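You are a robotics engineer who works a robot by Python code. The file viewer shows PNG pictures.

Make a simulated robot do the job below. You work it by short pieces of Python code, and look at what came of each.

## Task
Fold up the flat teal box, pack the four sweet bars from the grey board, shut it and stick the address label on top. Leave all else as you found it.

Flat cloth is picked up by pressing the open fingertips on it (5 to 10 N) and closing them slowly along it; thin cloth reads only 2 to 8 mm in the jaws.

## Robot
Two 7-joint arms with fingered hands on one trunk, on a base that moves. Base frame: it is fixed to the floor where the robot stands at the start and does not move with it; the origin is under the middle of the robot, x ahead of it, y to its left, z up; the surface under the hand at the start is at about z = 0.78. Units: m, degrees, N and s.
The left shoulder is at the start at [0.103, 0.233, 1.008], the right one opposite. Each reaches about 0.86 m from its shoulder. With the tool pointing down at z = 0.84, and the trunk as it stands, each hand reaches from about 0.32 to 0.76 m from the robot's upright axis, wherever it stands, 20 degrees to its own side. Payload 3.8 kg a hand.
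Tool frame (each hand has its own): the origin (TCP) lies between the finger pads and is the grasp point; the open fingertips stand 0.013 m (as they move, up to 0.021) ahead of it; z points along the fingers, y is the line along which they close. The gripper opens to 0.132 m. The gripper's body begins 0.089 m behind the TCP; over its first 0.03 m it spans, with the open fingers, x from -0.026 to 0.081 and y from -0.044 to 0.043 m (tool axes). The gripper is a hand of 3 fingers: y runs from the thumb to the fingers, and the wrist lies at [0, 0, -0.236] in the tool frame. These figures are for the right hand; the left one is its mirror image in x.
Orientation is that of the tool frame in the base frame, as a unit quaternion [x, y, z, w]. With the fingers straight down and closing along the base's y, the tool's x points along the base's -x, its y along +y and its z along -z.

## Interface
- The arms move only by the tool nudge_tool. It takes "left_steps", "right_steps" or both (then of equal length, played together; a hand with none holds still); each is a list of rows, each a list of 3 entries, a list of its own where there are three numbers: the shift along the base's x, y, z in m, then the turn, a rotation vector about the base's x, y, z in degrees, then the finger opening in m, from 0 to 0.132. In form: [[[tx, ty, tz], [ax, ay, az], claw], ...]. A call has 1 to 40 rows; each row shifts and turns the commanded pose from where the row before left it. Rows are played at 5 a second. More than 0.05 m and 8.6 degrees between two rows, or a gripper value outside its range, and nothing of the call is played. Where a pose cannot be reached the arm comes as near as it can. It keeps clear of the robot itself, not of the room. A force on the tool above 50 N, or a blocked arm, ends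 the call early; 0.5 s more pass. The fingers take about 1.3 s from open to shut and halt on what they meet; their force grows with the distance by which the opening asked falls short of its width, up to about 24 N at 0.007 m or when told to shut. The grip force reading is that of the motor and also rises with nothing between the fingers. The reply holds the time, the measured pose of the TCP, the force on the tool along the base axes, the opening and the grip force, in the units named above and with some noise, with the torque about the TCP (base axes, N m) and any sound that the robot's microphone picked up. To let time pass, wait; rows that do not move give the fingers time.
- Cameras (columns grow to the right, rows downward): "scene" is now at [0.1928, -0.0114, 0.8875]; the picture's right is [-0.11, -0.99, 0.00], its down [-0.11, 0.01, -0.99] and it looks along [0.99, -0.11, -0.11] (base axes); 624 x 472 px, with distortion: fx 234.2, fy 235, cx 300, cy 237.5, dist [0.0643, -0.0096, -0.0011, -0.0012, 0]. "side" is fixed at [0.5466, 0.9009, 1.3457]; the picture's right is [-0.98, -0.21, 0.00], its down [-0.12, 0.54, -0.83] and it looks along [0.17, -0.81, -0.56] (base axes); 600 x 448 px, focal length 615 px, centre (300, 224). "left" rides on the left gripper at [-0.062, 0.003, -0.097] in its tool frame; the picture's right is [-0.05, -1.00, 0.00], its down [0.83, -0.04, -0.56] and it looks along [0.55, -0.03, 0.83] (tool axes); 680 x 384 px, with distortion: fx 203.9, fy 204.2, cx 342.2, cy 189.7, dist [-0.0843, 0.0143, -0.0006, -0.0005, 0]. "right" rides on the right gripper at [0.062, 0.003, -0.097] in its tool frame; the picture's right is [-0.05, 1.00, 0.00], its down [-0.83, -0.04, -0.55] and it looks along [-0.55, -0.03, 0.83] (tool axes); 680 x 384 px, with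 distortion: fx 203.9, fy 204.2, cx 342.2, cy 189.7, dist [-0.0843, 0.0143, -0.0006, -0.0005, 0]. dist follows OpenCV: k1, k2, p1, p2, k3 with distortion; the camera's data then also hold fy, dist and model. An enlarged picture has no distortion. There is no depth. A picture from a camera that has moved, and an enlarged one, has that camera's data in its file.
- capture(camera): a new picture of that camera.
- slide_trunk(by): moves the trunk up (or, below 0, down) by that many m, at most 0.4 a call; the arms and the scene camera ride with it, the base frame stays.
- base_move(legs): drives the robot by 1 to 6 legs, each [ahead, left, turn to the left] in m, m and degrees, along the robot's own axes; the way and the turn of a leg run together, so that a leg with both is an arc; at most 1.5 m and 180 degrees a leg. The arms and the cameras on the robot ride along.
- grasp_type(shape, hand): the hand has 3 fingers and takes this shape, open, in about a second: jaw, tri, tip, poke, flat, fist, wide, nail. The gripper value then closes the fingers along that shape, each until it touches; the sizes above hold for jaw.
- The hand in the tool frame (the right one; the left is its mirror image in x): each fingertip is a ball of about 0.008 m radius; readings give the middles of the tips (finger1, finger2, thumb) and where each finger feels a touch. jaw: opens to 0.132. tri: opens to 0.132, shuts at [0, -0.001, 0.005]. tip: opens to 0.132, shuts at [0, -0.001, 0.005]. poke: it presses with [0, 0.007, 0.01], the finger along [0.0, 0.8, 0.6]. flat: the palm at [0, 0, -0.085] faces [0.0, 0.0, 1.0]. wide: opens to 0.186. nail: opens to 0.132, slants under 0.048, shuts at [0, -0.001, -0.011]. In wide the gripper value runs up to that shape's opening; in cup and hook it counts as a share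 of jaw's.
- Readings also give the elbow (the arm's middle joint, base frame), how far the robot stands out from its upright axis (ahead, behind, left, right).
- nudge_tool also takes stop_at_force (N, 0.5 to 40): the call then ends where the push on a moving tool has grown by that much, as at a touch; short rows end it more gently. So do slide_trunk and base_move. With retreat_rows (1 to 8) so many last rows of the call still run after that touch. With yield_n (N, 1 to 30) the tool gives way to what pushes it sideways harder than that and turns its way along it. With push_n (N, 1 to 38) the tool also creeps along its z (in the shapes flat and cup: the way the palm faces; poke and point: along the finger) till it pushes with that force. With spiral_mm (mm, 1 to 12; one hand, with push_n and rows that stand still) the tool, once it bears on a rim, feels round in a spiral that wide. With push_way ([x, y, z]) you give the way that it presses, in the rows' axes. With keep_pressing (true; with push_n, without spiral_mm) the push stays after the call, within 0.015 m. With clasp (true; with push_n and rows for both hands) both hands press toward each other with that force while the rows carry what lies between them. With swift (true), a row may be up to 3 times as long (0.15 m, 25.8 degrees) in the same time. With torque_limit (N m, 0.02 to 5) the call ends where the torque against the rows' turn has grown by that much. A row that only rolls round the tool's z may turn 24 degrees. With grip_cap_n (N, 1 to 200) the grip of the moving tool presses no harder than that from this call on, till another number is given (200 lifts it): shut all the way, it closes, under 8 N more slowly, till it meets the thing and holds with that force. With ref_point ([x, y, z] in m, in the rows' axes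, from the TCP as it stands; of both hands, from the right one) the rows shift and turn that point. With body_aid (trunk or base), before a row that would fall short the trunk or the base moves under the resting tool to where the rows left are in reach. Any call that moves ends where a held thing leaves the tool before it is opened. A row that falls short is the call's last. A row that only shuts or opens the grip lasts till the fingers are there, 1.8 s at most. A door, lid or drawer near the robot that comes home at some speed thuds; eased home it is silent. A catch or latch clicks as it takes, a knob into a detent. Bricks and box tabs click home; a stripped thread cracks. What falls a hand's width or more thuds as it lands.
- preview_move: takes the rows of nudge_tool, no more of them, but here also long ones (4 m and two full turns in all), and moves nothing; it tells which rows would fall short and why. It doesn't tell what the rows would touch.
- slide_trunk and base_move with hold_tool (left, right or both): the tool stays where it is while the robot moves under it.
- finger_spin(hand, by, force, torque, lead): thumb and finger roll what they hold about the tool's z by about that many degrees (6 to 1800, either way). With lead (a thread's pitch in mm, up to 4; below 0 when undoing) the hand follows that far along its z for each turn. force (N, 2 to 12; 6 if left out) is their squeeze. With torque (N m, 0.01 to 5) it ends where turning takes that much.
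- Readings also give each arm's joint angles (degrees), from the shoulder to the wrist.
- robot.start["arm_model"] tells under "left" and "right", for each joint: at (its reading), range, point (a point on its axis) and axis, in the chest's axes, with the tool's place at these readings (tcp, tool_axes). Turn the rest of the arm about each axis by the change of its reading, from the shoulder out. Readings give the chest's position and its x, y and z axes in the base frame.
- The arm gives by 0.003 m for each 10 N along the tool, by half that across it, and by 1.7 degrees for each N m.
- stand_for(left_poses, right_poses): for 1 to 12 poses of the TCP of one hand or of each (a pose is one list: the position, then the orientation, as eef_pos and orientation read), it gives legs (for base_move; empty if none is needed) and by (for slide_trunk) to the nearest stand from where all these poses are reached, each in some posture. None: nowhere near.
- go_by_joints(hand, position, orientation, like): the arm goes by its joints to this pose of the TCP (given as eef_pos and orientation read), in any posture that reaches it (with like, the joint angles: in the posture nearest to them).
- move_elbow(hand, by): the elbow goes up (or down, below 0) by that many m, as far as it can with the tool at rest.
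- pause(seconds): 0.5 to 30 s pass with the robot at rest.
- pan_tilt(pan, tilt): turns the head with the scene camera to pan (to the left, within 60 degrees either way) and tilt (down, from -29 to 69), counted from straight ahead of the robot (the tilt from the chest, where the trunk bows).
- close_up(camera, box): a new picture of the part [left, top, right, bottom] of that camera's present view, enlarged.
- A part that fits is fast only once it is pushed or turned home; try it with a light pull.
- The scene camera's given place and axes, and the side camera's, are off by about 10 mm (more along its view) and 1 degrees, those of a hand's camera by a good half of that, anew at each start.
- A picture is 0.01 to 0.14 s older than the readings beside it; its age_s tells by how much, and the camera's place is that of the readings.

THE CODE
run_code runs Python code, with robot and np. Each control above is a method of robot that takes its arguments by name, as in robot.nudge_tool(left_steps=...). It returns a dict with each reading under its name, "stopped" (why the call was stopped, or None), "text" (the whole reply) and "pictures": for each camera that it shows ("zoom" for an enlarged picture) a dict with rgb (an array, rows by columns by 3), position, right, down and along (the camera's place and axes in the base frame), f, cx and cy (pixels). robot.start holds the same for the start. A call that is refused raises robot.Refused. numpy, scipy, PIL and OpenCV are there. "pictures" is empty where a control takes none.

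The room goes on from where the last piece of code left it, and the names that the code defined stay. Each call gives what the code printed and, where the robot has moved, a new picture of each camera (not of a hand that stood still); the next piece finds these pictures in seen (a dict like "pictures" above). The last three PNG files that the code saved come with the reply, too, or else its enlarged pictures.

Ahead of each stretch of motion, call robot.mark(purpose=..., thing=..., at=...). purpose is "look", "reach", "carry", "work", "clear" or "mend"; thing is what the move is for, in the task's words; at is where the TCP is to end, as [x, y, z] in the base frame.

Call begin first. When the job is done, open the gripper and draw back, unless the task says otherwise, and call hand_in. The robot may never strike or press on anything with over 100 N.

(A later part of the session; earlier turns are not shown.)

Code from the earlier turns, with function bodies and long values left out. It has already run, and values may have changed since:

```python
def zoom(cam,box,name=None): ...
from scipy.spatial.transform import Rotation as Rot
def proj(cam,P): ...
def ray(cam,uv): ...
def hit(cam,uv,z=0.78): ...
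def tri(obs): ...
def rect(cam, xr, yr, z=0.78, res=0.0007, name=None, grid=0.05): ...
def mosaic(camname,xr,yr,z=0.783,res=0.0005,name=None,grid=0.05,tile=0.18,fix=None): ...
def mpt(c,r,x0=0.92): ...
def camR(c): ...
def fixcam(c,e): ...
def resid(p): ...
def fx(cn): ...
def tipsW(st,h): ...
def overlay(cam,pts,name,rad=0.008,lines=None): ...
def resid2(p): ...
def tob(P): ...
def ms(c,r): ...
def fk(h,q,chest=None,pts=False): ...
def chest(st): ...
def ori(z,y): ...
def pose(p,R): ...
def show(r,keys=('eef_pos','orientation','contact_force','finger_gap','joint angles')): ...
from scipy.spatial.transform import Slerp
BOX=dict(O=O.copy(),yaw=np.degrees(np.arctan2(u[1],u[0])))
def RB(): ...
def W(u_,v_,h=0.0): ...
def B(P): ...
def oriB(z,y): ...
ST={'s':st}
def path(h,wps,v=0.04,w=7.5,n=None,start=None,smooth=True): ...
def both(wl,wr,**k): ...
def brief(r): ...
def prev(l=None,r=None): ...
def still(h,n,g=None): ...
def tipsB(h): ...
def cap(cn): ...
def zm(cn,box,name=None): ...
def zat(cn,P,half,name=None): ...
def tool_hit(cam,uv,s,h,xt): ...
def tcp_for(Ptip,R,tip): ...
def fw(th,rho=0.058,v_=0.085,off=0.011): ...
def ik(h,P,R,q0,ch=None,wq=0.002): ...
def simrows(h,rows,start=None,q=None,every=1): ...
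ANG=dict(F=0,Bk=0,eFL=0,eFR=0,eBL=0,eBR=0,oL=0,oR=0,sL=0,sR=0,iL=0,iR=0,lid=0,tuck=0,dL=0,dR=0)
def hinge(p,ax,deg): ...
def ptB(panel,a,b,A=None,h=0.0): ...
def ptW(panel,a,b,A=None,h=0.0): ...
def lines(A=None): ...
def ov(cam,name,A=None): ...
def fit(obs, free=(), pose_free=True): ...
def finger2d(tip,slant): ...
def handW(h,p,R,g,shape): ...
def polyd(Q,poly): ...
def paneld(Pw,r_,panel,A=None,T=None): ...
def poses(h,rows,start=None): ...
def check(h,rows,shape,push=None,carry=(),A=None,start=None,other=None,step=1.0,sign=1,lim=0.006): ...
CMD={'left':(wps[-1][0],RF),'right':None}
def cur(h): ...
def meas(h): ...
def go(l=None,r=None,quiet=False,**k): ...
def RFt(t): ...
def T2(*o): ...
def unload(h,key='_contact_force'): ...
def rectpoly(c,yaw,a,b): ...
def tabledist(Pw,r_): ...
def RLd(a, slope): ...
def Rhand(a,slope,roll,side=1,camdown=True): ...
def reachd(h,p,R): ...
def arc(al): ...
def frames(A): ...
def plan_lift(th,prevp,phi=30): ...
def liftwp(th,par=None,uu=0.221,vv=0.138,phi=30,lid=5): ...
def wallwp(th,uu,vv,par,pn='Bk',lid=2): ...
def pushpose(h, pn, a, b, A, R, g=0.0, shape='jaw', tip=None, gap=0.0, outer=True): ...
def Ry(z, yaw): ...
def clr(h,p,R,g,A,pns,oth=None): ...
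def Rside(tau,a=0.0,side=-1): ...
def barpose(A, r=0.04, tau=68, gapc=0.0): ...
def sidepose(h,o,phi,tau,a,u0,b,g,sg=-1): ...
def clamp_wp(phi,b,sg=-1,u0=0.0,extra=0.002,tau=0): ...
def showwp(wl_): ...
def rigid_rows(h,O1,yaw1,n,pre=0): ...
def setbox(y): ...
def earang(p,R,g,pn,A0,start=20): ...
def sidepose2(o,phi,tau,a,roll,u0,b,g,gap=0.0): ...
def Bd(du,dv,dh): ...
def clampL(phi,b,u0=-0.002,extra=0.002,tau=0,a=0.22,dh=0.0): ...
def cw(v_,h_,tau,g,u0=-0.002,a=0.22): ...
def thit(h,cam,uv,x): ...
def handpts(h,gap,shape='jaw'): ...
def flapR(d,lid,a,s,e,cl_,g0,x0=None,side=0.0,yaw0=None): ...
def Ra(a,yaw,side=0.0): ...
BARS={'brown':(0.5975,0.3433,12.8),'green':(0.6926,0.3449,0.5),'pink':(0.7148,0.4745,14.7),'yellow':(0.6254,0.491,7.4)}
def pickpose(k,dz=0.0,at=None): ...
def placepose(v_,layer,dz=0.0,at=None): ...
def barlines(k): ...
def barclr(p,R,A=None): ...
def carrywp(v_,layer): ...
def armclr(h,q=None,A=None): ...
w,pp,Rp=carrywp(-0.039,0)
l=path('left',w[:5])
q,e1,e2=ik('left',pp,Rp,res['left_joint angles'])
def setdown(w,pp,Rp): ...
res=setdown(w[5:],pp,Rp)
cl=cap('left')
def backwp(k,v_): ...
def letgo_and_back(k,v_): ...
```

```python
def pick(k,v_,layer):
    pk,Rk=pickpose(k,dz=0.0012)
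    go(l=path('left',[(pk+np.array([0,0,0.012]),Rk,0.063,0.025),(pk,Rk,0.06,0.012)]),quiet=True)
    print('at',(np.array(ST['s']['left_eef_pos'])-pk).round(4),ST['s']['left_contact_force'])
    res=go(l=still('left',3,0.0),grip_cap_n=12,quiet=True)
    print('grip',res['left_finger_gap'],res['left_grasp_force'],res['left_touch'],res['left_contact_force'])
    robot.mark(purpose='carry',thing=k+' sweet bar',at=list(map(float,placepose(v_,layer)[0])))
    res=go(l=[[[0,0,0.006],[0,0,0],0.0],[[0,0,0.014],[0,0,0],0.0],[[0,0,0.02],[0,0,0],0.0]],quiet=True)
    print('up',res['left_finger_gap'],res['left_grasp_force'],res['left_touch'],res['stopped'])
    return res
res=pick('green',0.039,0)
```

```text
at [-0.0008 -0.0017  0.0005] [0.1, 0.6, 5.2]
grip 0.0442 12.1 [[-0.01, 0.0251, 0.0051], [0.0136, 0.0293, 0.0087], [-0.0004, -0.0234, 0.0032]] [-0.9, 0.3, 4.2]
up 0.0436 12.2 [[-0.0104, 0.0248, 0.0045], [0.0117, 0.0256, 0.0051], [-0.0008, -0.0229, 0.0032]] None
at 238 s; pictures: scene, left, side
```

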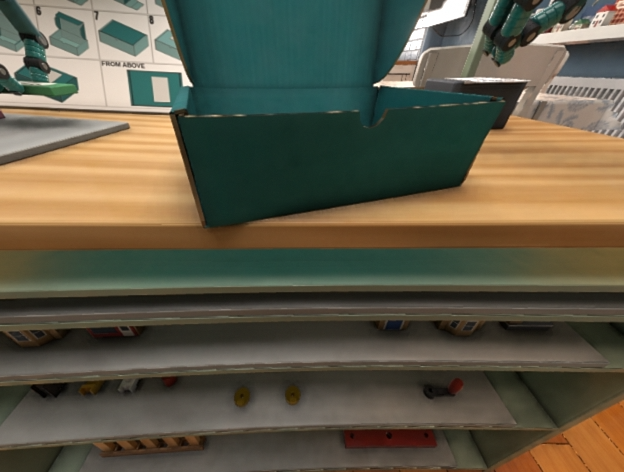

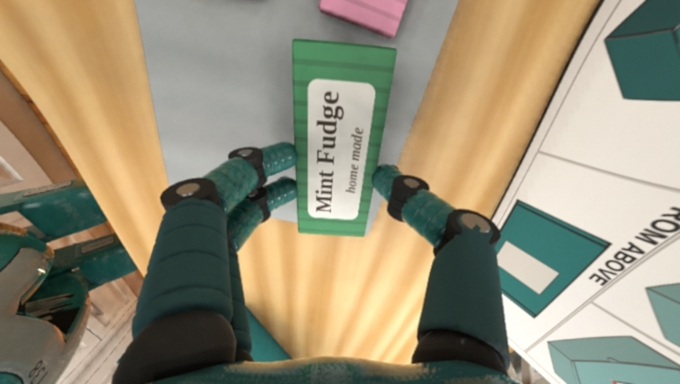

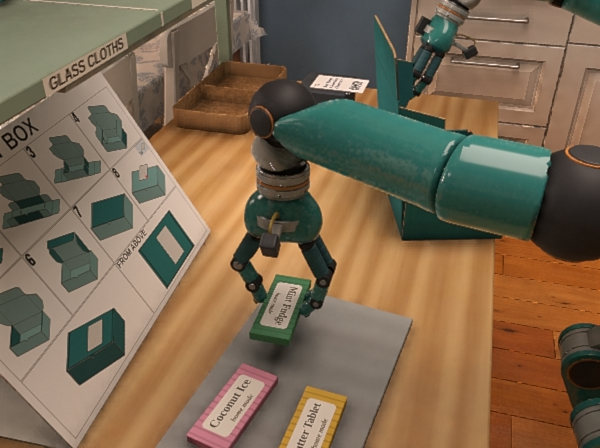

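```python
def carry(k,v_,layer):
    w,pp,Rp=carrywp(v_,layer)
    p,R,g=cur('left');p1,R1=w[1][0],w[1][1]
    mid=0.45*p+0.55*p1;mid[2]=0.897
    w[0]=(mid,Slerp([0,1],Rot.concatenate([R,R1]))(0.5),0.0,0.045)
    l=path('left',w)
    P_=poses('left',l);cs_=[dict(clr('left',p_,R_,0.046,ANG,['lid','dL','dR','iL','iR','sL','F']),**{'b'+a:b for a,b in barclr(p_,R_).items()}) for p_,R_,g_ in P_]
    m={k_:min(c_[k_] for c_ in cs_) for k_ in cs_[0]};print(len(l),m)
    assert min(v for k_,v in m.items() if k_ not in('reach','tab'))>=8
    go(l=l,quiet=True)
    res=go(l=path('left',[(pp+np.array([0,0,-0.003]),Rp,0.0,0.003)]),stop_at_force=2.5,quiet=True)
    print('down',B(res['left_eef_pos']).round(4),(res['stopped'] or '')[:30],res['left_contact_force'],res['left_finger_gap'],armclr('left'))
    return res
res=carry('green',0.039,0)
```

```text
17 {'lid': 29, 'dL': 28, 'dR': 105, 'iL': 12, 'iR': 90, 'sL': 14, 'F': 41, 'tab': 8, 'reach': 0.293, 'bF': 17, 'bBk': 22, 'bdL': 22, 'bsL': 32, 'boL': 34, 'biL': 33, 'biR': 128}
down [-0.0134  0.0377  0.0149] stopped in row 3 (left hand):  [-0.2, 0.4, 0.5] 0.0433 (array([0.483, 0.282, 1.05 ]), {'lid': 63, 'tuck': 63, 'dL': 20, 'dR': 134})
at 243 s; pictures: scene, left, side
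```

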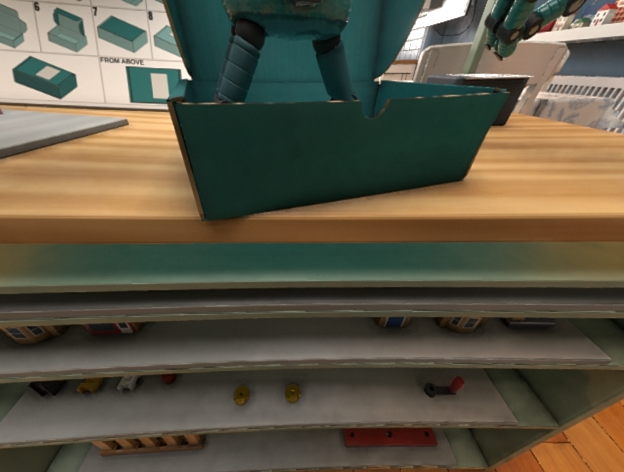

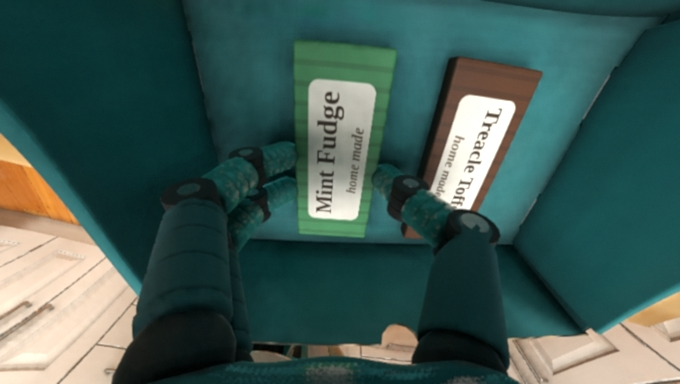

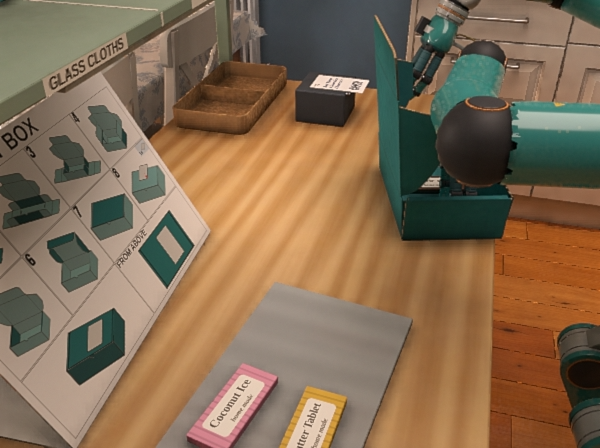

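```python
pk,Rk=letgo_and_back('yellow',0.039)
```

```text
17 {'lid': 37, 'dL': 25, 'dR': 102, 'iL': 23, 'iR': 96, 'sL': 24, 'F': 42, 'tab': 25, 'reach': 0.294}
left B [0.2363 0.4899 0.0538] z [ 0.02  0.06 -1.  ] y [-0.93  0.37  0.  ] F [0.0, 0.0, 0.9] gap 0.0649 gf 0.1 q [ 99.  89. -70.  79. -85.  87.   6.]
right B [ 0.0215 -0.228   0.11  ] z [ 0.45  0.13 -0.88] y [-0.03  0.99  0.14] F [-0.3, 0.1, 0.0] gap 0.0 gf 24.8 q [ 66.  89. -22. 123.  86. -74. -50.]
t 247.9 stopped None ["left joints allow a turn about the tool's z of: [170.0, -160.0]"]
at 248 s; pictures: scene, left, side, a.png
```

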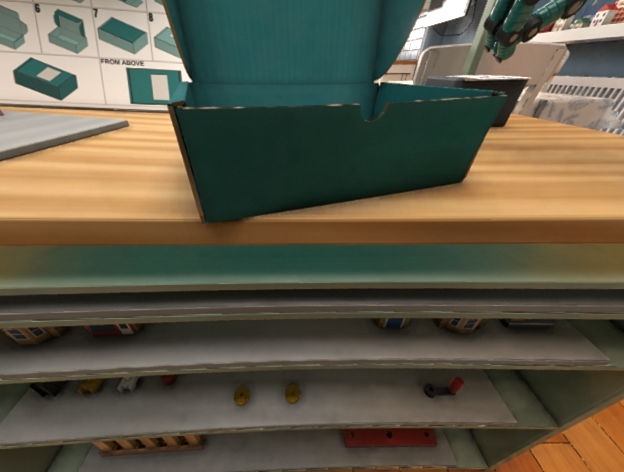

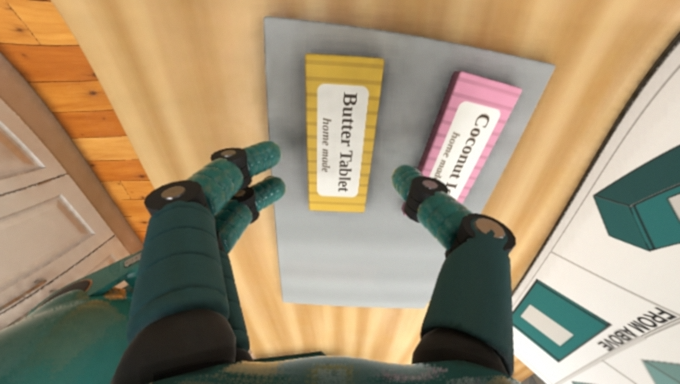

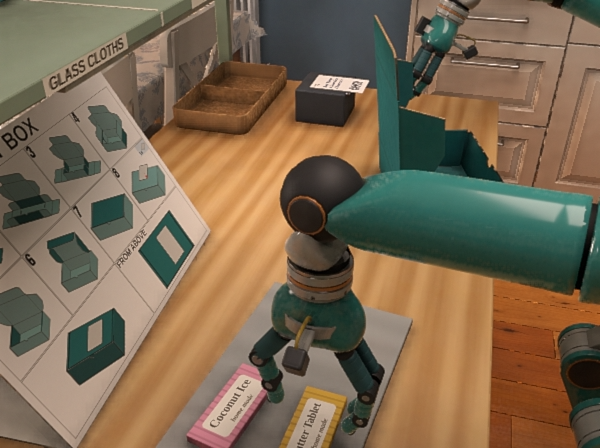

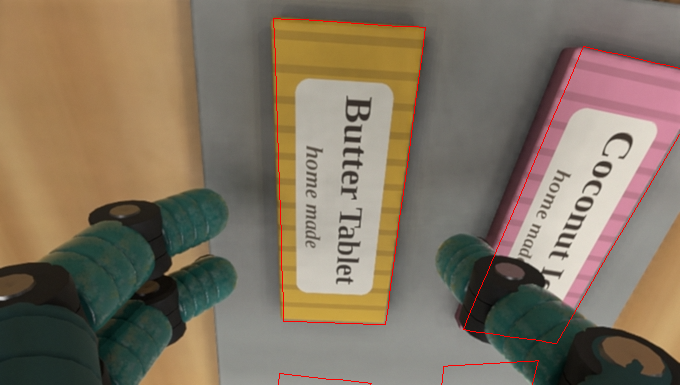

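```python
res=pick('yellow',-0.039,1)
assert res['left_finger_gap']>0.04 and not res['stopped'] and all(t is not None for t in res['left_touch'])
res=carry('yellow',-0.039,1)
```

```text
at [-0.0018  0.002   0.0006] [-0.1, 1.0, 4.7]
grip 0.0445 12.7 [[-0.0108, 0.0245, 0.0047], [0.0136, 0.0286, 0.0103], [0.0008, -0.0221, 0.0043]] [-1.9, 0.3, 4.2]
up 0.0434 11.7 [[-0.0109, 0.0248, 0.0047], [0.0115, 0.0261, 0.0045], [-0.0001, -0.0234, 0.0041]] None
20 {'lid': 30, 'dL': 30, 'dR': 44, 'iL': 37, 'iR': 12, 'sL': 35, 'F': 41, 'tab': 20, 'reach': 0.293, 'bF': 18, 'bBk': 23, 'bdL': 20, 'bsL': 32, 'boL': 34, 'biL': 33, 'biR': 51}
down [-0.0118 -0.0394  0.0271] stopped in row 3 (left hand):  [0.7, -0.6, 1.4] 0.0428 (array([0.486, 0.208, 1.056]), {'lid': 52, 'tuck': 48, 'dL': 20, 'dR': 76})
at 257 s; pictures: scene, left, side
```

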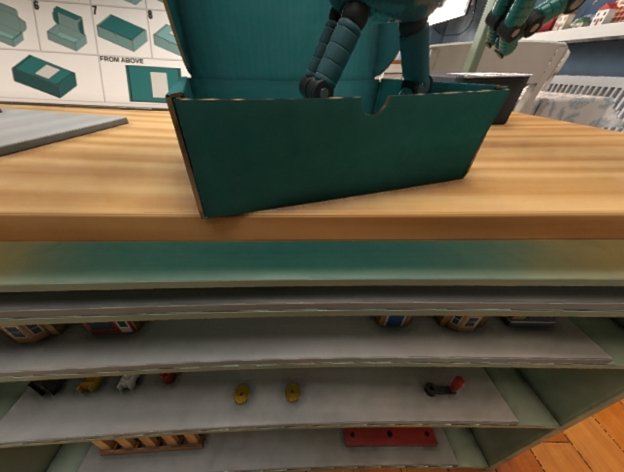

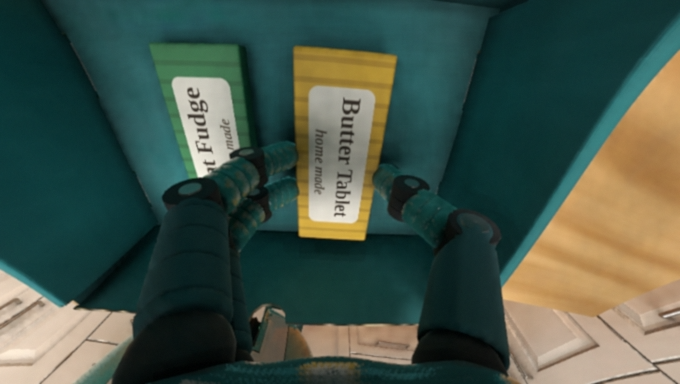

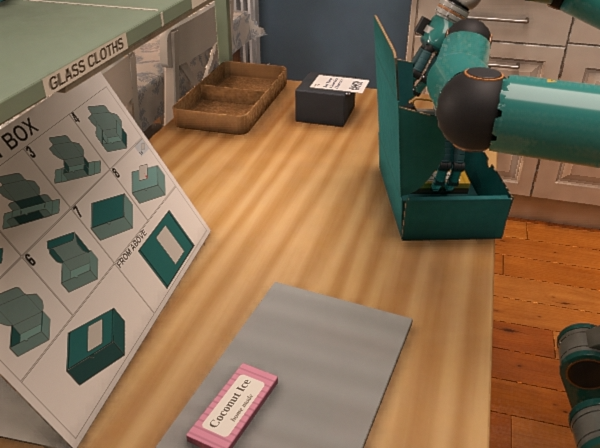

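```python
cs=cap('side');E_=[hit(cs,uv,0.78).round(3) for uv in [(213,235),(120,375),(75,440)]];print(E_)
assert min(e_[0] for e_ in E_)>0.81
pk,Rk=letgo_and_back('pink',-0.039)
```

```text
[array([0.856, 0.138, 0.78 ]), array([0.869, 0.444, 0.78 ]), array([0.876, 0.541, 0.78 ])]
19 {'lid': 38, 'dL': 27, 'dR': 43, 'iL': 37, 'iR': 30, 'sL': 35, 'F': 42, 'tab': 24, 'reach': 0.295}
left off target by [ 2.   2.3 -0.3]
left B [0.3214 0.4531 0.0549] z [ 0.03  0.05 -1.  ] y [-0.88  0.48  0.  ] F [0.1, -0.4, -0.5] gap 0.0646 gf 0.0 q [106.  70. -70.  49. -90.  91. -11.]
right B [ 0.0217 -0.2279  0.1098] z [ 0.45  0.13 -0.88] y [-0.03  0.99  0.14] F [0.2, 0.2, -0.3] gap 0.0 gf 24.0 q [ 66.  89. -22. 123.  86. -74. -50.]
t 263.3 stopped None ["left joints allow a turn about the tool's z of: [160.0, -180.0]"]
at 263 s; pictures: scene, left, side, a.png
```

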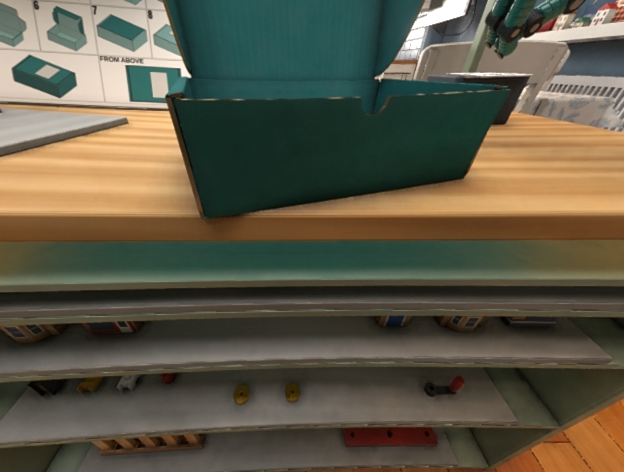

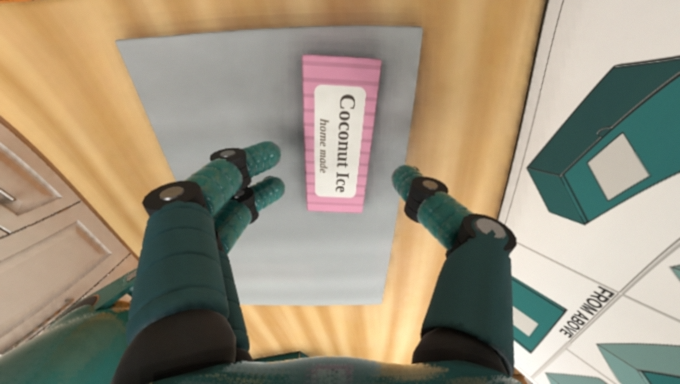

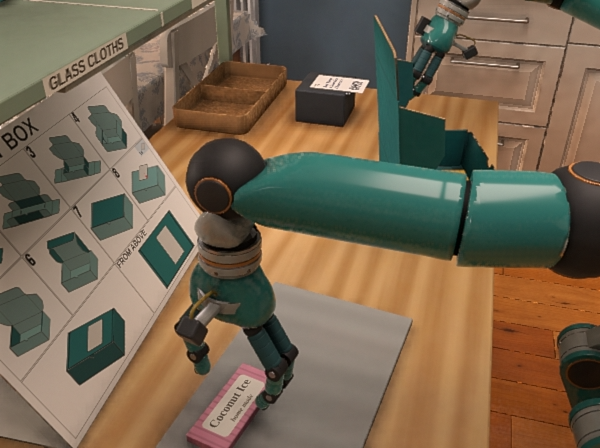

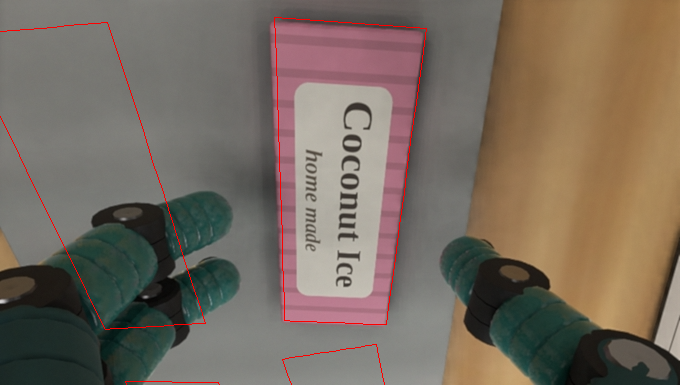

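```python
res=pick('pink',0.038,1.08)
assert res['left_finger_gap']>0.04 and not res['stopped'] and all(t is not None for t in res['left_touch'])
res=carry('pink',0.038,1.08)
```

```text
at [-0.0006  0.001   0.001 ] [-0.6, 1.0, 4.9]
grip 0.0455 11.5 [[-0.0109, 0.025, 0.0048], [0.0148, 0.0287, 0.0099], [-0.0001, -0.0227, 0.0044]] [-1.3, 0.4, 4.9]
up 0.045 11.6 [[-0.0104, 0.0257, 0.005], [0.0121, 0.0252, 0.0042], [0.0006, -0.0226, 0.0041]] None
19 {'lid': 30, 'dL': 30, 'dR': 103, 'iL': 13, 'iR': 89, 'sL': 15, 'F': 41, 'tab': 21, 'reach': 0.293, 'bF': 18, 'bBk': 23, 'bdL': 20, 'bsL': 32, 'boL': 34, 'biL': 33, 'biR': 128}
down [-0.0127  0.0385  0.0248] stopped in row 3 (left hand):  [0.4, 0.0, 0.9] 0.0447 (array([0.484, 0.283, 1.053]), {'lid': 64, 'tuck': 62, 'dL': 26, 'dR': 137})
at 272 s; pictures: scene, left, side
```

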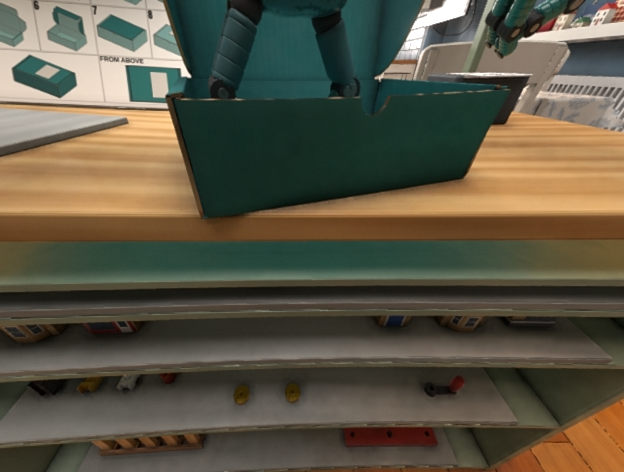

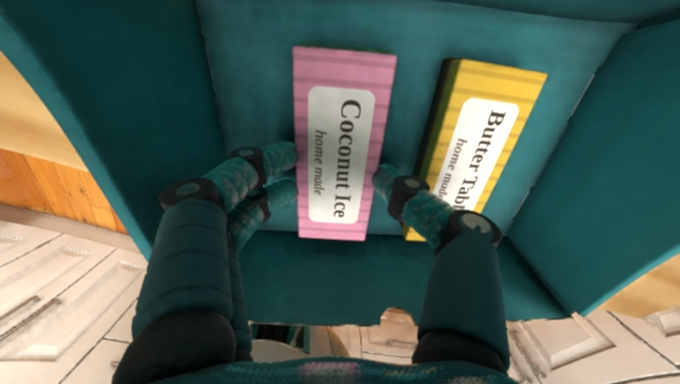

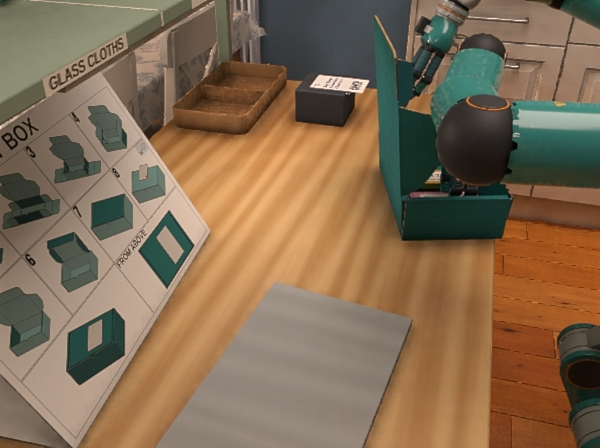

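```python
O0=np.array(BOX['O']);Y0=float(BOX['yaw']);O1=np.array([0.556,-0.038]);Y1=3.0
def setbox(s): BOX['O']=O0+(O1-O0)*s;BOX['yaw']=Y0+(Y1-Y0)*s
CMD['left']=None
p,R,g=cur('left');print(B(p))
def pushw(du=0.0):
    R=Ra(0.55,5);g=0.08;return (tcp_for(W(0.083-0.0085+du,-0.018,0.046),R,[0,-g/2-0.008,0.005]),R,g)
wL=[(p+np.array([0,0,0.028]),Ra(0.14,1),0.058,0.025),(W(0.025,0.033,0.058),Ra(0.42,4),0.074,0.03),pushw(-0.004)+(0.025,)]
for w_ in wL: print(B(w_[0]).round(3),clr('left',*w_[:3],ANG,['lid','Bk','dL','iL','sL','F','tuck']))
for s in (0.33,0.66,1.0):
    setbox(s);wL.append(pushw()+(0.014,));print(B(wL[-1][0]).round(3),clr('left',*wL[-1][:3],ANG,['lid','Bk','dL','iL','sL','F','tuck']))
print(W(-0.082,0.1255),W(-0.082,-0.1255),W(0.09,0.1255),W(0.09,-0.1255))
setbox(0)
l=path('left',wL,start=(p,R,0.057));print(len(l));q=simrows('left',l,every=4)
setbox(1);print(armclr('left',q));othR=handW('right',*meas('right'),'jaw');print(clr('right',*meas('right'),ANG,['dR','oR','lid']));setbox(0)
```

```text
[-0.0127  0.0385  0.0248]
[-0.013  0.038  0.053] {'lid': 43, 'Bk': 76, 'dL': 48, 'iL': 17, 'sL': 18, 'F': 45, 'tuck': 69, 'tab': 41, 'reach': 0.388}
[0.025 0.033 0.058] {'lid': 43, 'Bk': 41, 'dL': 31, 'iL': 18, 'sL': 20, 'F': 66, 'tuck': 59, 'tab': 42, 'reach': 0.377}
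[0.065 0.03  0.048] {'lid': 14, 'Bk': 1, 'dL': 17, 'iL': 16, 'sL': 18, 'F': 65, 'tuck': 49, 'tab': 31, 'reach': 0.385}
[0.069 0.03  0.048] {'lid': 11, 'Bk': -3, 'dL': 15, 'iL': 16, 'sL': 18, 'F': 68, 'tuck': 46, 'tab': 31, 'reach': 0.395}
[0.069 0.03  0.048] {'lid': 11, 'Bk': -3, 'dL': 15, 'iL': 16, 'sL': 18, 'F': 68, 'tuck': 46, 'tab': 31, 'reach': 0.403}
[0.069 0.03  0.048] {'lid': 11, 'Bk': -3, 'dL': 15, 'iL': 16, 'sL': 18, 'F': 68, 'tuck': 46, 'tab': 31, 'reach': 0.412}
[0.4675 0.083  0.783 ] [ 0.4807 -0.1676  0.783 ] [0.6393 0.092  0.783 ] [ 0.6524 -0.1586  0.783 ]
10
1 [117.  39. -74. 113. -94.  93.  25.] 0.0 0.0 [0.48 0.28 1.07] [ 0.46 -0.02  1.07]
5 [ 118.   36.  -79.  115. -117.  100.   32.] 0.0 0.0 [0.49 0.26 1.06] [ 0.44 -0.03  1.04]
9 [ 117.   39.  -80.  110. -123.   92.   17.] 0.0 0.0 [0.48 0.28 1.06] [ 0.48 -0.02  1.03]
10 [ 116.   40.  -80.  108. -123.   89.   13.] 0.0 0.0 [0.48 0.29 1.06] [ 0.49 -0.01  1.03]
(array([0.483, 0.286, 1.058]), {'lid': 119, 'tuck': 119, 'dL': 64, 'dR': 141})
{'dR': 69, 'oR': 89, 'lid': 112, 'tab': 96, 'reach': 0.349}
at 272 s; pictures: none, as the robot has not moved
```

```python
robot.mark(purpose='clear',thing='pink sweet bar in the box',at=list(map(float,wL[0][0])))
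go(l=[[[0,0,0.001],[0,0,0],0.056],[[0,0,0],[0,0,0],0.057]],quiet=True)
robot.mark(purpose='work',thing='teal box (push it back from the table edge)',at=list(map(float,wL[-1][0])))
l=path('left',wL)
res=go(l=l,quiet=True);setbox(1);brief(res)
cl=cap('left');ov(cl,'l.png')
c3=zat('side',W(0.02,0.02,0.12),0.22,'c.png');ov(c3,'c.png')
cc=cap('scene');ov(cc,'a.png')
```

```text
left B [0.0699 0.0315 0.0476] z [ 0.55  0.   -0.83] y [-0.06  1.   -0.04] F [-1.2, -0.2, -0.5] gap 0.0791 gf 0.0 q [ 122.   41.  -86.  109. -120.   84.   16.]
right B [ 0.0171 -0.2261  0.1099] z [ 0.42  0.22 -0.88] y [-0.21  0.97  0.14] F [0.0, -0.3, 0.0] gap 0.0 gf 24.0 q [ 66.  90. -22. 123.  86. -74. -50.]
t 276.0 stopped None ['left_touch: [[-0.0159, 0.0497, 0.0139], -, -]', "left joints allow a turn about the tool's z of: [200.0, -190.0]"]
at 276 s; pictures: scene, left, side, l.png, c.png, a.png
```

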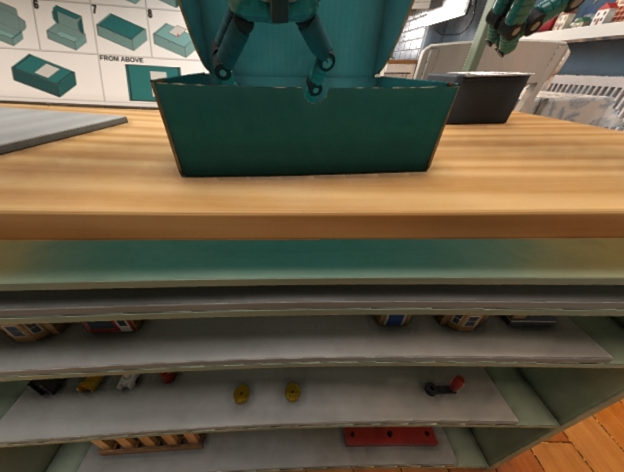

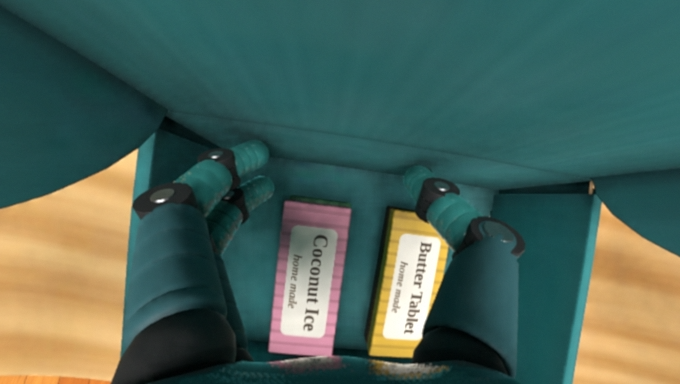

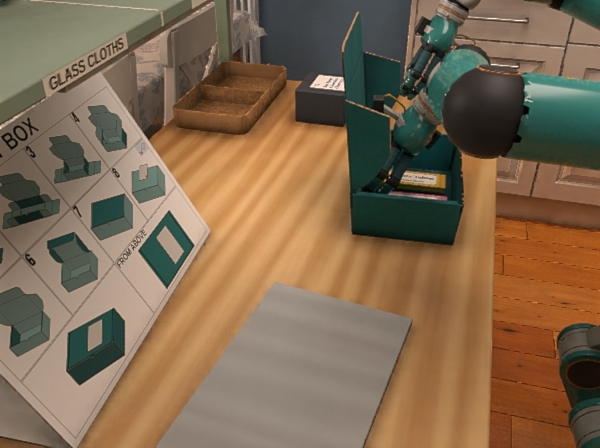

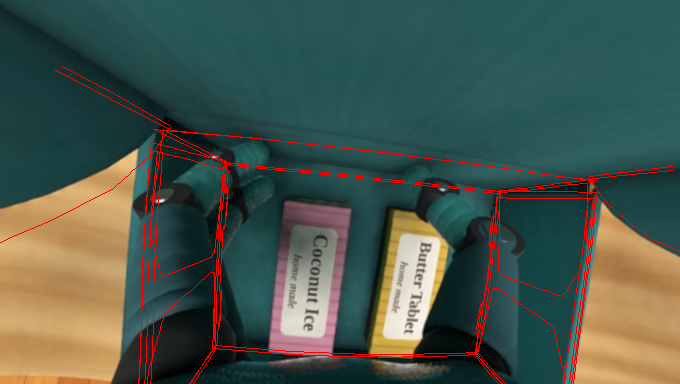

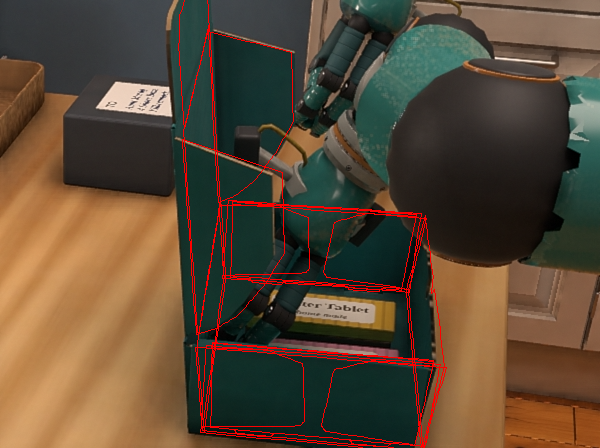

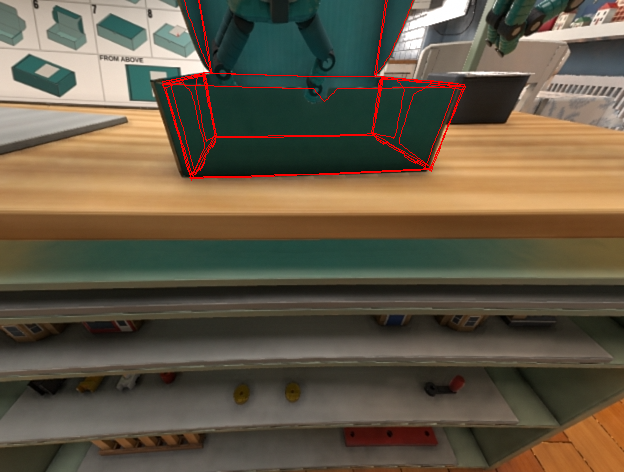

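```python
robot.mark(purpose='look',thing='lid of the teal box',at=list(map(float,meas('left')[0])))
res=robot.pan_tilt(pan=-8,tilt=-2);ST['s']=res
cc=cap('scene');print(cc['position'],cc['along'])
c1=zat('scene',W(-0.08,0,0.05),0.17,'a.png')
c2=zat('scene',W(0.08,0,0.2),0.22,'b.png')
c3=zat('side',W(0.02,0.06,0.13),0.25,'c.png')
```

```text
[ 0.2621 -0.0077  0.9314] [ 0.9882 -0.1528  0.0043]
at 277 s; pictures: scene, side, a.png, b.png, c.png
```

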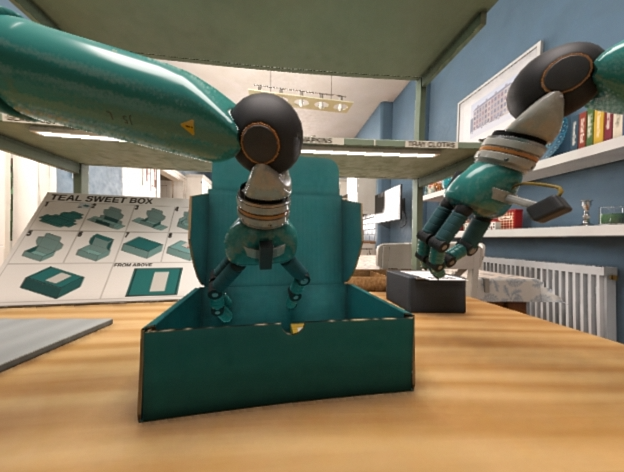

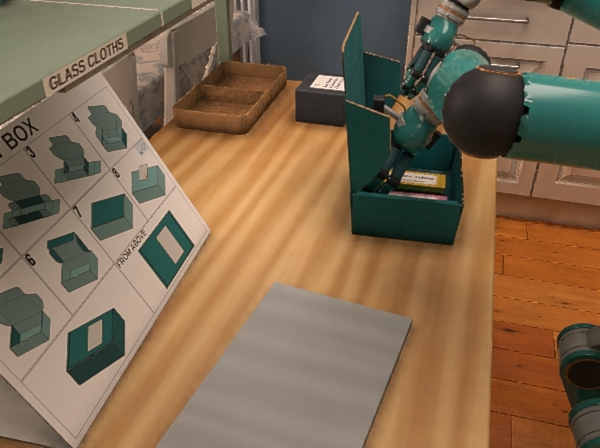

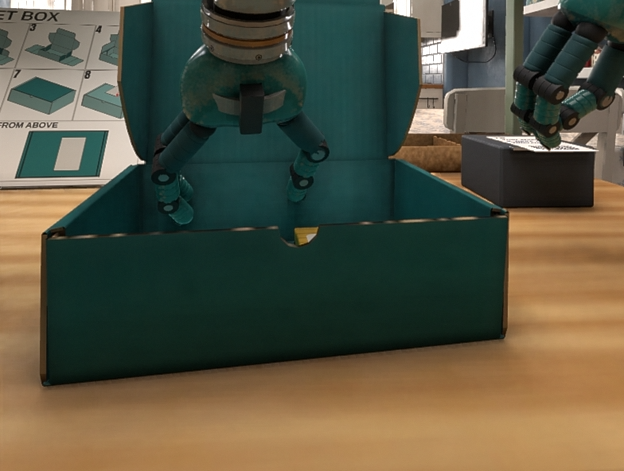

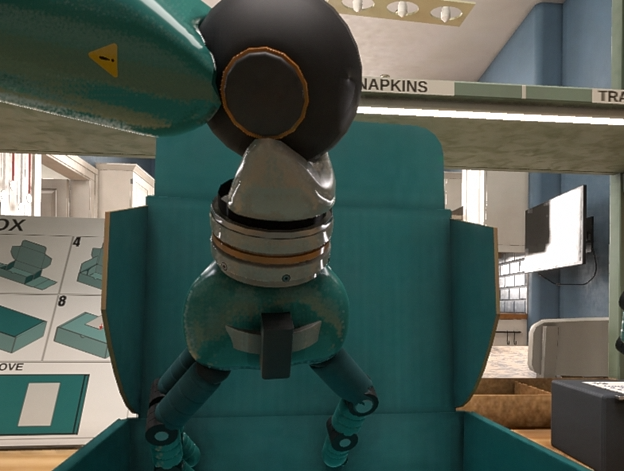

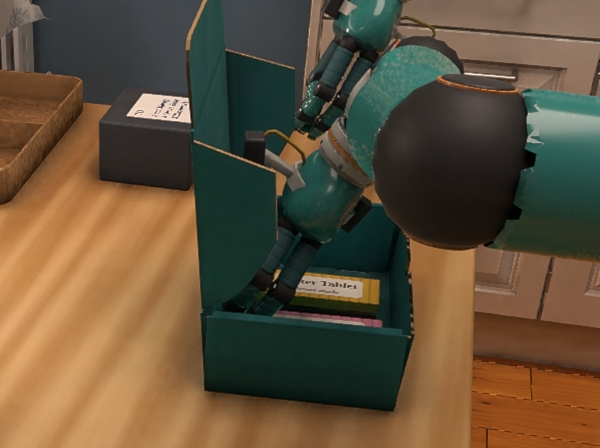

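```python
obs=[(c1,(279,228),'F',-0.151,0.012),(c1,(319,226),'F',-0.151,-0.012),(c1,(44,236),'oL',-0.08,0.1957,-0.0015),(c1,(507,213),'oR',-0.08,-0.1957,-0.0015),(c1,(44,383),'oL',-0.08,0.1217,-0.0015),(c1,(504,337),'oR',-0.08,-0.1217,-0.0015),
(c3,(205,389),'oL',0.08,0.1217,-0.003),(c3,(394,408),'oL',-0.08,0.1217,-0.003),(c3,(207,317),'oL',0.08,0.1957,-0.003),(c3,(408,337),'oL',-0.08,0.1957,-0.003),(c3,(275,172),'dL',0.278,0.176,-0.0015),(c3,(196,142),'dL',0.3004,0.112,-0.0015),(c3,(294,68),'dR',0.278,-0.176,-0.0015),(c3,(226,50),'dR',0.3004,-0.112,-0.0015),(c3,(191,35),'tuck',0.366,0.102,-0.0015),
(c2,(496,228),'dR',0.278,-0.176,-0.0015),(c2,(497,322),'dR',0.2205,-0.176,-0.0015),(c2,(107,213),'dL',0.278,0.176,-0.0015),(c2,(104,322),'dL',0.2205,0.176,-0.0015),(c2,(451,210),'lid',0.3066,-0.112),(c2,(146,196),'lid',0.3066,0.112),(c2,(425,126),'tuck',0.3747,-0.09)]
fit(obs,free=['lid','dL','dR','F','Bk','tuck'])
ov(c1,'a.png');ov(c2,'b.png');ov(c3,'c.png')
print(ptB('lid',0.3066,0),ptB('tuck',0.3747,0),ptB('F',-0.151,0.05),ptB('Bk',0.153,0))
```

```text
O [ 0.5608 -0.0349] yaw 1.02 {'lid': 4.1, 'dL': 81.8, 'dR': 83.9, 'F': 87.1, 'Bk': 82.0, 'tuck': -2.2} res mm [ 0.8  1.8  2.2  0.3  3.   1.6  2.   3.1  0.7  1.6  2.5  1.5  2.9  0.5 12.8  1.4  3.   1.2  4.7  1.4  1.2  2.3]
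[0.0981 0.     0.2251] [0.1053 0.     0.2929] [-0.0811  0.05    0.0705] [0.0878 0.     0.072 ]
at 277 s; pictures: a.png, b.png, c.png
```

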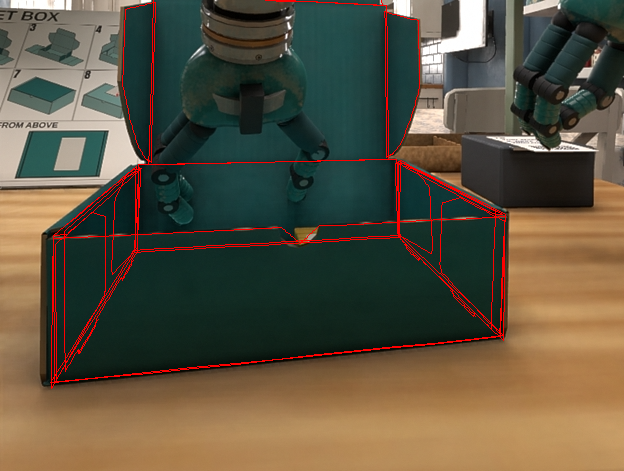

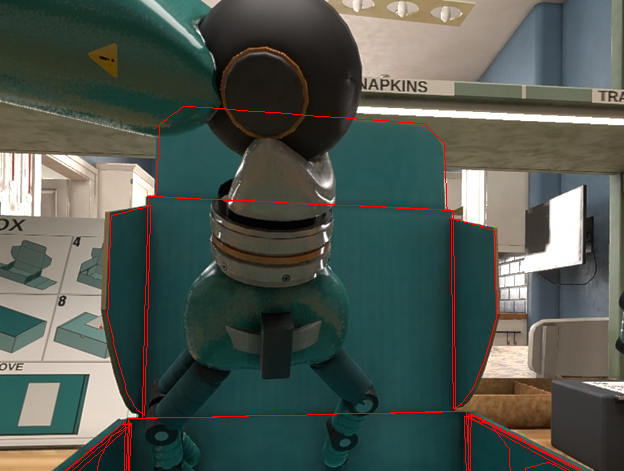

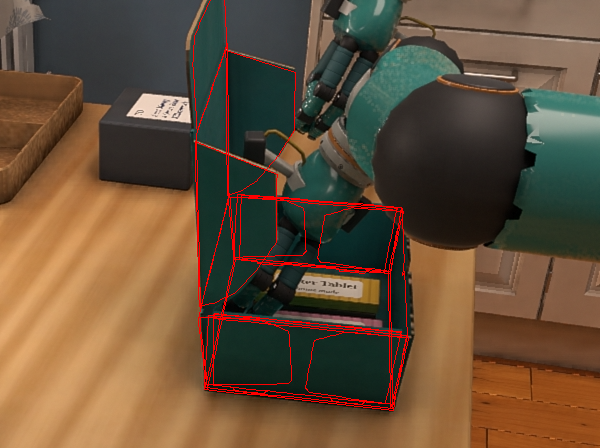

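```python
VL=-0.035
def Alid(lam,th,bk=88): return dict(ANG,Bk=bk,lid=lam+90-bk,tuck=th)
def pushL(lam,th,a,d,tip,bk=88,side=-0.25,gap=0.0,yaw=0):
    A=Alid(lam,th,bk);R=Ra(a,yaw,side);p,w_=pushpose('left','tuck',0.3066+d,VL,A,R,g=0.0,tip=tip,gap=gap);return p,R,A,w_
def Raz(az,slope,roll=0):
    az=np.radians(az);s=np.radians(slope);return oriB([np.cos(az)*np.cos(s),np.sin(az)*np.cos(s),-np.sin(s)],[-np.sin(az),np.cos(az),0])*Rot.from_euler('z',roll,degrees=True)
def suppR(lam,th,s,az=28,slope=8,bk=88,gap=0.0):
    A=Alid(lam,th,bk);R=Raz(az,slope);T=frames(A);nrm=RB().apply(T['lid'][:3,2]);X,r_,n=handpts('right',0.0,'jaw');XR=R.apply(X)
    p=ptW('lid',0.153+s,VL,A);p=p+nrm*(gap-((XR@nrm)-r_).min());return p,R
X,r_,n=handpts('left',0.0,'jaw');print(X[[17,35,53]])
SEQ=[(-4,0,0.22,0.056,1,0.141,82),(6,10,0.28,0.056,1,0.14,86),(6,30,0.38,0.056,1,0.138,86),(7,50,0.48,0.056,1,0.127,87),(8,68,0.53,0.056,1,0.11,88),(10,82,0.53,0.056,1,0.09,88)]
qL=np.array(ST['s']['left_joint angles']);qR=np.array(ST['s']['right_joint angles']);wPL=[];wPR=[];AP=[]
for lam,th,a,d,tip,s,bk in SEQ:
    p,R,A,w_=pushL(lam,th,a,d,tip,bk);pr,Rr=suppR(max(lam,6),th,s,bk=max(bk,86))
    qL,e1,_=ik('left',p,R,qL);qR,e2,_=ik('right',pr,Rr,qR);wPL.append((p,R,0.0));wPR.append((pr,Rr,0.0));AP.append(A)
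    print(lam,th,'L',B(p).round(3),w_,clr('left',p,R,0.0,A,['lid'],handW('right',pr,Rr,0.0,'jaw')),qL.round(),round(e1,4))
    print('      R',B(pr).round(3),clr('right',pr,Rr,0.0,A,['lid','tuck','dR','oR','F']),qR.round(),round(e2,4),armclr('right',qR,A))
```

```text
[[ 0.012  0.008  0.005]
 [-0.012  0.008  0.005]
 [ 0.    -0.008  0.005]]
-4 0 L [ 0.131 -0.041  0.282] f+m(0.380,-0.005) {'lid': 44, 'tab': 268, 'oth': 69, 'reach': 0.587} [143.  30. -76.  51. -75.  88. -36.] 0.0
      R [ 0.052 -0.035  0.211] {'lid': 29, 'tuck': 33, 'dR': 21, 'oR': 78, 'F': 77, 'tab': 147, 'reach': 0.258} [ 71.  62. -34. 142.  13. -64. -27.] 0.0 (array([ 0.367, -0.462,  0.927]), {'lid': 214, 'tuck': 215, 'dL': 286, 'dR': 154})
6 10 L [ 0.073 -0.041  0.292] f+m(0.375,-0.021) {'lid': 49, 'tab': 277, 'oth': 46, 'reach': 0.533} [144.  38. -74.  74. -78.  86. -21.] 0.0
      R [ 0.052 -0.035  0.21 ] {'lid': 0, 'tuck': 5, 'dR': 17, 'oR': 77, 'F': 76, 'tab': 146, 'reach': 0.259} [ 70.  61. -33. 142.  13. -64. -28.] 0.0 (array([ 0.366, -0.46 ,  0.922]), {'lid': 182, 'tuck': 171, 'dL': 273, 'dR': 131})
6 30 L [ 0.048 -0.041  0.291] f+d(0.368,-0.035) {'lid': 54, 'tab': 275, 'oth': 43, 'reach': 0.494} [144.  42. -73.  87. -83.  84. -12.] 0.0
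      R [ 0.052 -0.035  0.208] {'lid': 0, 'tuck': 5, 'dR': 16, 'oR': 75, 'F': 75, 'tab': 144, 'reach': 0.259} [ 69.  61. -33. 142.  13. -64. -29.] 0.0 (array([ 0.365, -0.458,  0.917]), {'lid': 182, 'tuck': 151, 'dL': 272, 'dR': 130})
7 50 L [ 0.02  -0.041  0.281] f+d(0.374,-0.035) {'lid': 55, 'tab': 264, 'oth': 40, 'reach': 0.448} [144.  44. -73. 100. -90.  83.  -2.] 0.0
      R [ 0.05  -0.035  0.196] {'lid': 0, 'tuck': 12, 'dR': 12, 'oR': 65, 'F': 63, 'tab': 132, 'reach': 0.257} [ 67.  60. -33. 142.  11. -63. -29.] 0.0 (array([ 0.359, -0.458,  0.906]), {'lid': 180, 'tuck': 133, 'dL': 270, 'dR': 126})
8 68 L [-0.002 -0.041  0.263] f+d(0.379,-0.035) {'lid': 53, 'tab': 245, 'oth': 33, 'reach': 0.414} [143.  45. -73. 108. -95.  83.   5.] 0.0
      R [ 0.049 -0.035  0.179] {'lid': 0, 'tuck': 25, 'dR': 6, 'oR': 49, 'F': 47, 'tab': 115, 'reach': 0.258} [ 64.  59. -34. 142.   7. -62. -30.] 0.0 (array([ 0.35 , -0.458,  0.893]), {'lid': 177, 'tuck': 121, 'dL': 268, 'dR': 121})
10 82 L [-0.015 -0.041  0.233] thd(0.375,-0.050) {'lid': 48, 'tab': 216, 'oth': 23, 'reach': 0.393} [142.  44. -75. 113. -98.  82.  11.] 0.0
      R [ 0.049 -0.035  0.158] {'lid': 0, 'tuck': 19, 'dR': 5, 'oR': 32, 'F': 28, 'tab': 94, 'reach': 0.262} [ 61.  58. -35. 141.   3. -59. -29.] 0.0 (array([ 0.339, -0.458,  0.88 ]), {'lid': 174, 'tuck': 115, 'dL': 265, 'dR': 115})
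at 277 s; pictures: none, as the robot has not moved
```

```python
VL=0.01
SEQ=[(-4,0,0.2,0.055,0,0.142,82),(6,10,0.24,0.055,0,0.141,86),(6,30,0.34,0.056,0,0.137,86),(7,50,0.45,0.057,0,0.124,87),(8,68,0.5,0.057,0,0.106,88),(10,82,0.5,0.057,0,0.088,88)]
qL=np.array(ST['s']['left_joint angles']);qR=np.array(ST['s']['right_joint angles']);wPL=[];wPR=[];AP=[]
for lam,th,a,d,tip,s,bk in SEQ:
    p,R,A,w_=pushL(lam,th,a,d,tip,bk,side=-0.15);pr,Rr=suppR(max(lam,6),th,s,bk=max(bk,86),az=46,slope=10)
    qL,e1,_=ik('left',p,R,qL);qR,e2,_=ik('right',pr,Rr,qR);wPL.append((p,R,0.0));wPR.append((pr,Rr,0.0));AP.append(A)
    print(lam,th,'L',B(p).round(3),w_,clr('left',p,R,0.0,A,['lid'],handW('right',pr,Rr,0.0,'jaw')),qL.round(),round(e1,4))
    print('      R',B(pr).round(3),clr('right',pr,Rr,0.0,A,['lid','tuck','dR','oR','F']),qR.round(),round(e2,4),armclr('right',qR,A)[0])
    Pw,r_,n=handW('right',pr,Rr,0.0,'jaw');print('      touch',n[paneld(Pw,r_,'lid',A).argmin()])
```

```text
-4 0 L [0.129 0.003 0.287] f+m(0.380,0.027) {'lid': 49, 'tab': 274, 'oth': 74, 'reach': 0.585} [143.  33. -76.  52. -77.  95. -37.] 0.0
      R [0.051 0.01  0.212] {'lid': 29, 'tuck': 33, 'dR': 38, 'oR': 88, 'F': 89, 'tab': 152, 'reach': 0.299} [ 72.  63. -32. 134.  34. -43. -44.] 0.0 [ 0.37  -0.464  0.938]
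      touch thd
6 10 L [0.073 0.003 0.29 ] f+m(0.375,0.022) {'lid': 48, 'tab': 276, 'oth': 46, 'reach': 0.534} [143.  41. -74.  74. -77.  93. -23.] 0.0
      R [0.051 0.01  0.211] {'lid': 0, 'tuck': 4, 'dR': 29, 'oR': 87, 'F': 88, 'tab': 151, 'reach': 0.3} [ 72.  63. -32. 134.  34. -43. -44.] 0.0 [ 0.369 -0.464  0.936]
      touch thd
6 30 L [0.052 0.003 0.286] f+d(0.363,0.010) {'lid': 48, 'tab': 271, 'oth': 40, 'reach': 0.495} [143.  45. -74.  87. -81.  90. -15.] 0.0
      R [0.051 0.01  0.207] {'lid': 0, 'tuck': 6, 'dR': 26, 'oR': 84, 'F': 85, 'tab': 147, 'reach': 0.3} [ 71.  63. -32. 134.  33. -43. -44.] 0.0 [ 0.368 -0.464  0.933]
      touch thd
7 50 L [0.029 0.003 0.275] f+d(0.364,0.010) {'lid': 46, 'tab': 259, 'oth': 37, 'reach': 0.449} [143.  47. -73.  99. -87.  88.  -5.] 0.0
      R [0.049 0.01  0.193] {'lid': 0, 'tuck': 15, 'dR': 18, 'oR': 72, 'F': 72, 'tab': 133, 'reach': 0.298} [ 69.  62. -33. 134.  31. -42. -44.] 0.0 [ 0.363 -0.464  0.924]
      touch thd
8 68 L [0.014 0.003 0.259] f+d(0.364,0.010) {'lid': 39, 'tab': 243, 'oth': 36, 'reach': 0.42} [142.  48. -74. 107. -92.  87.   1.] 0.0
      R [0.049 0.01  0.175] {'lid': 0, 'tuck': 7, 'dR': 10, 'oR': 57, 'F': 57, 'tab': 115, 'reach': 0.299} [ 67.  62. -34. 134.  28. -40. -44.] 0.0 [ 0.356 -0.465  0.914]
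      touch thd
10 82 L [0.005 0.003 0.243] f+d(0.364,0.010) {'lid': 32, 'tab': 226, 'oth': 37, 'reach': 0.406} [142.  48. -74. 110. -93.  87.   4.] 0.0
      R [0.048 0.01  0.156] {'lid': 0, 'tuck': 1, 'dR': 6, 'oR': 44, 'F': 42, 'tab': 96, 'reach': 0.301} [ 65.  61. -35. 133.  24. -38. -43.] 0.0 [ 0.349 -0.465  0.904]
      touch thd
at 277 s; pictures: none, as the robot has not moved
```

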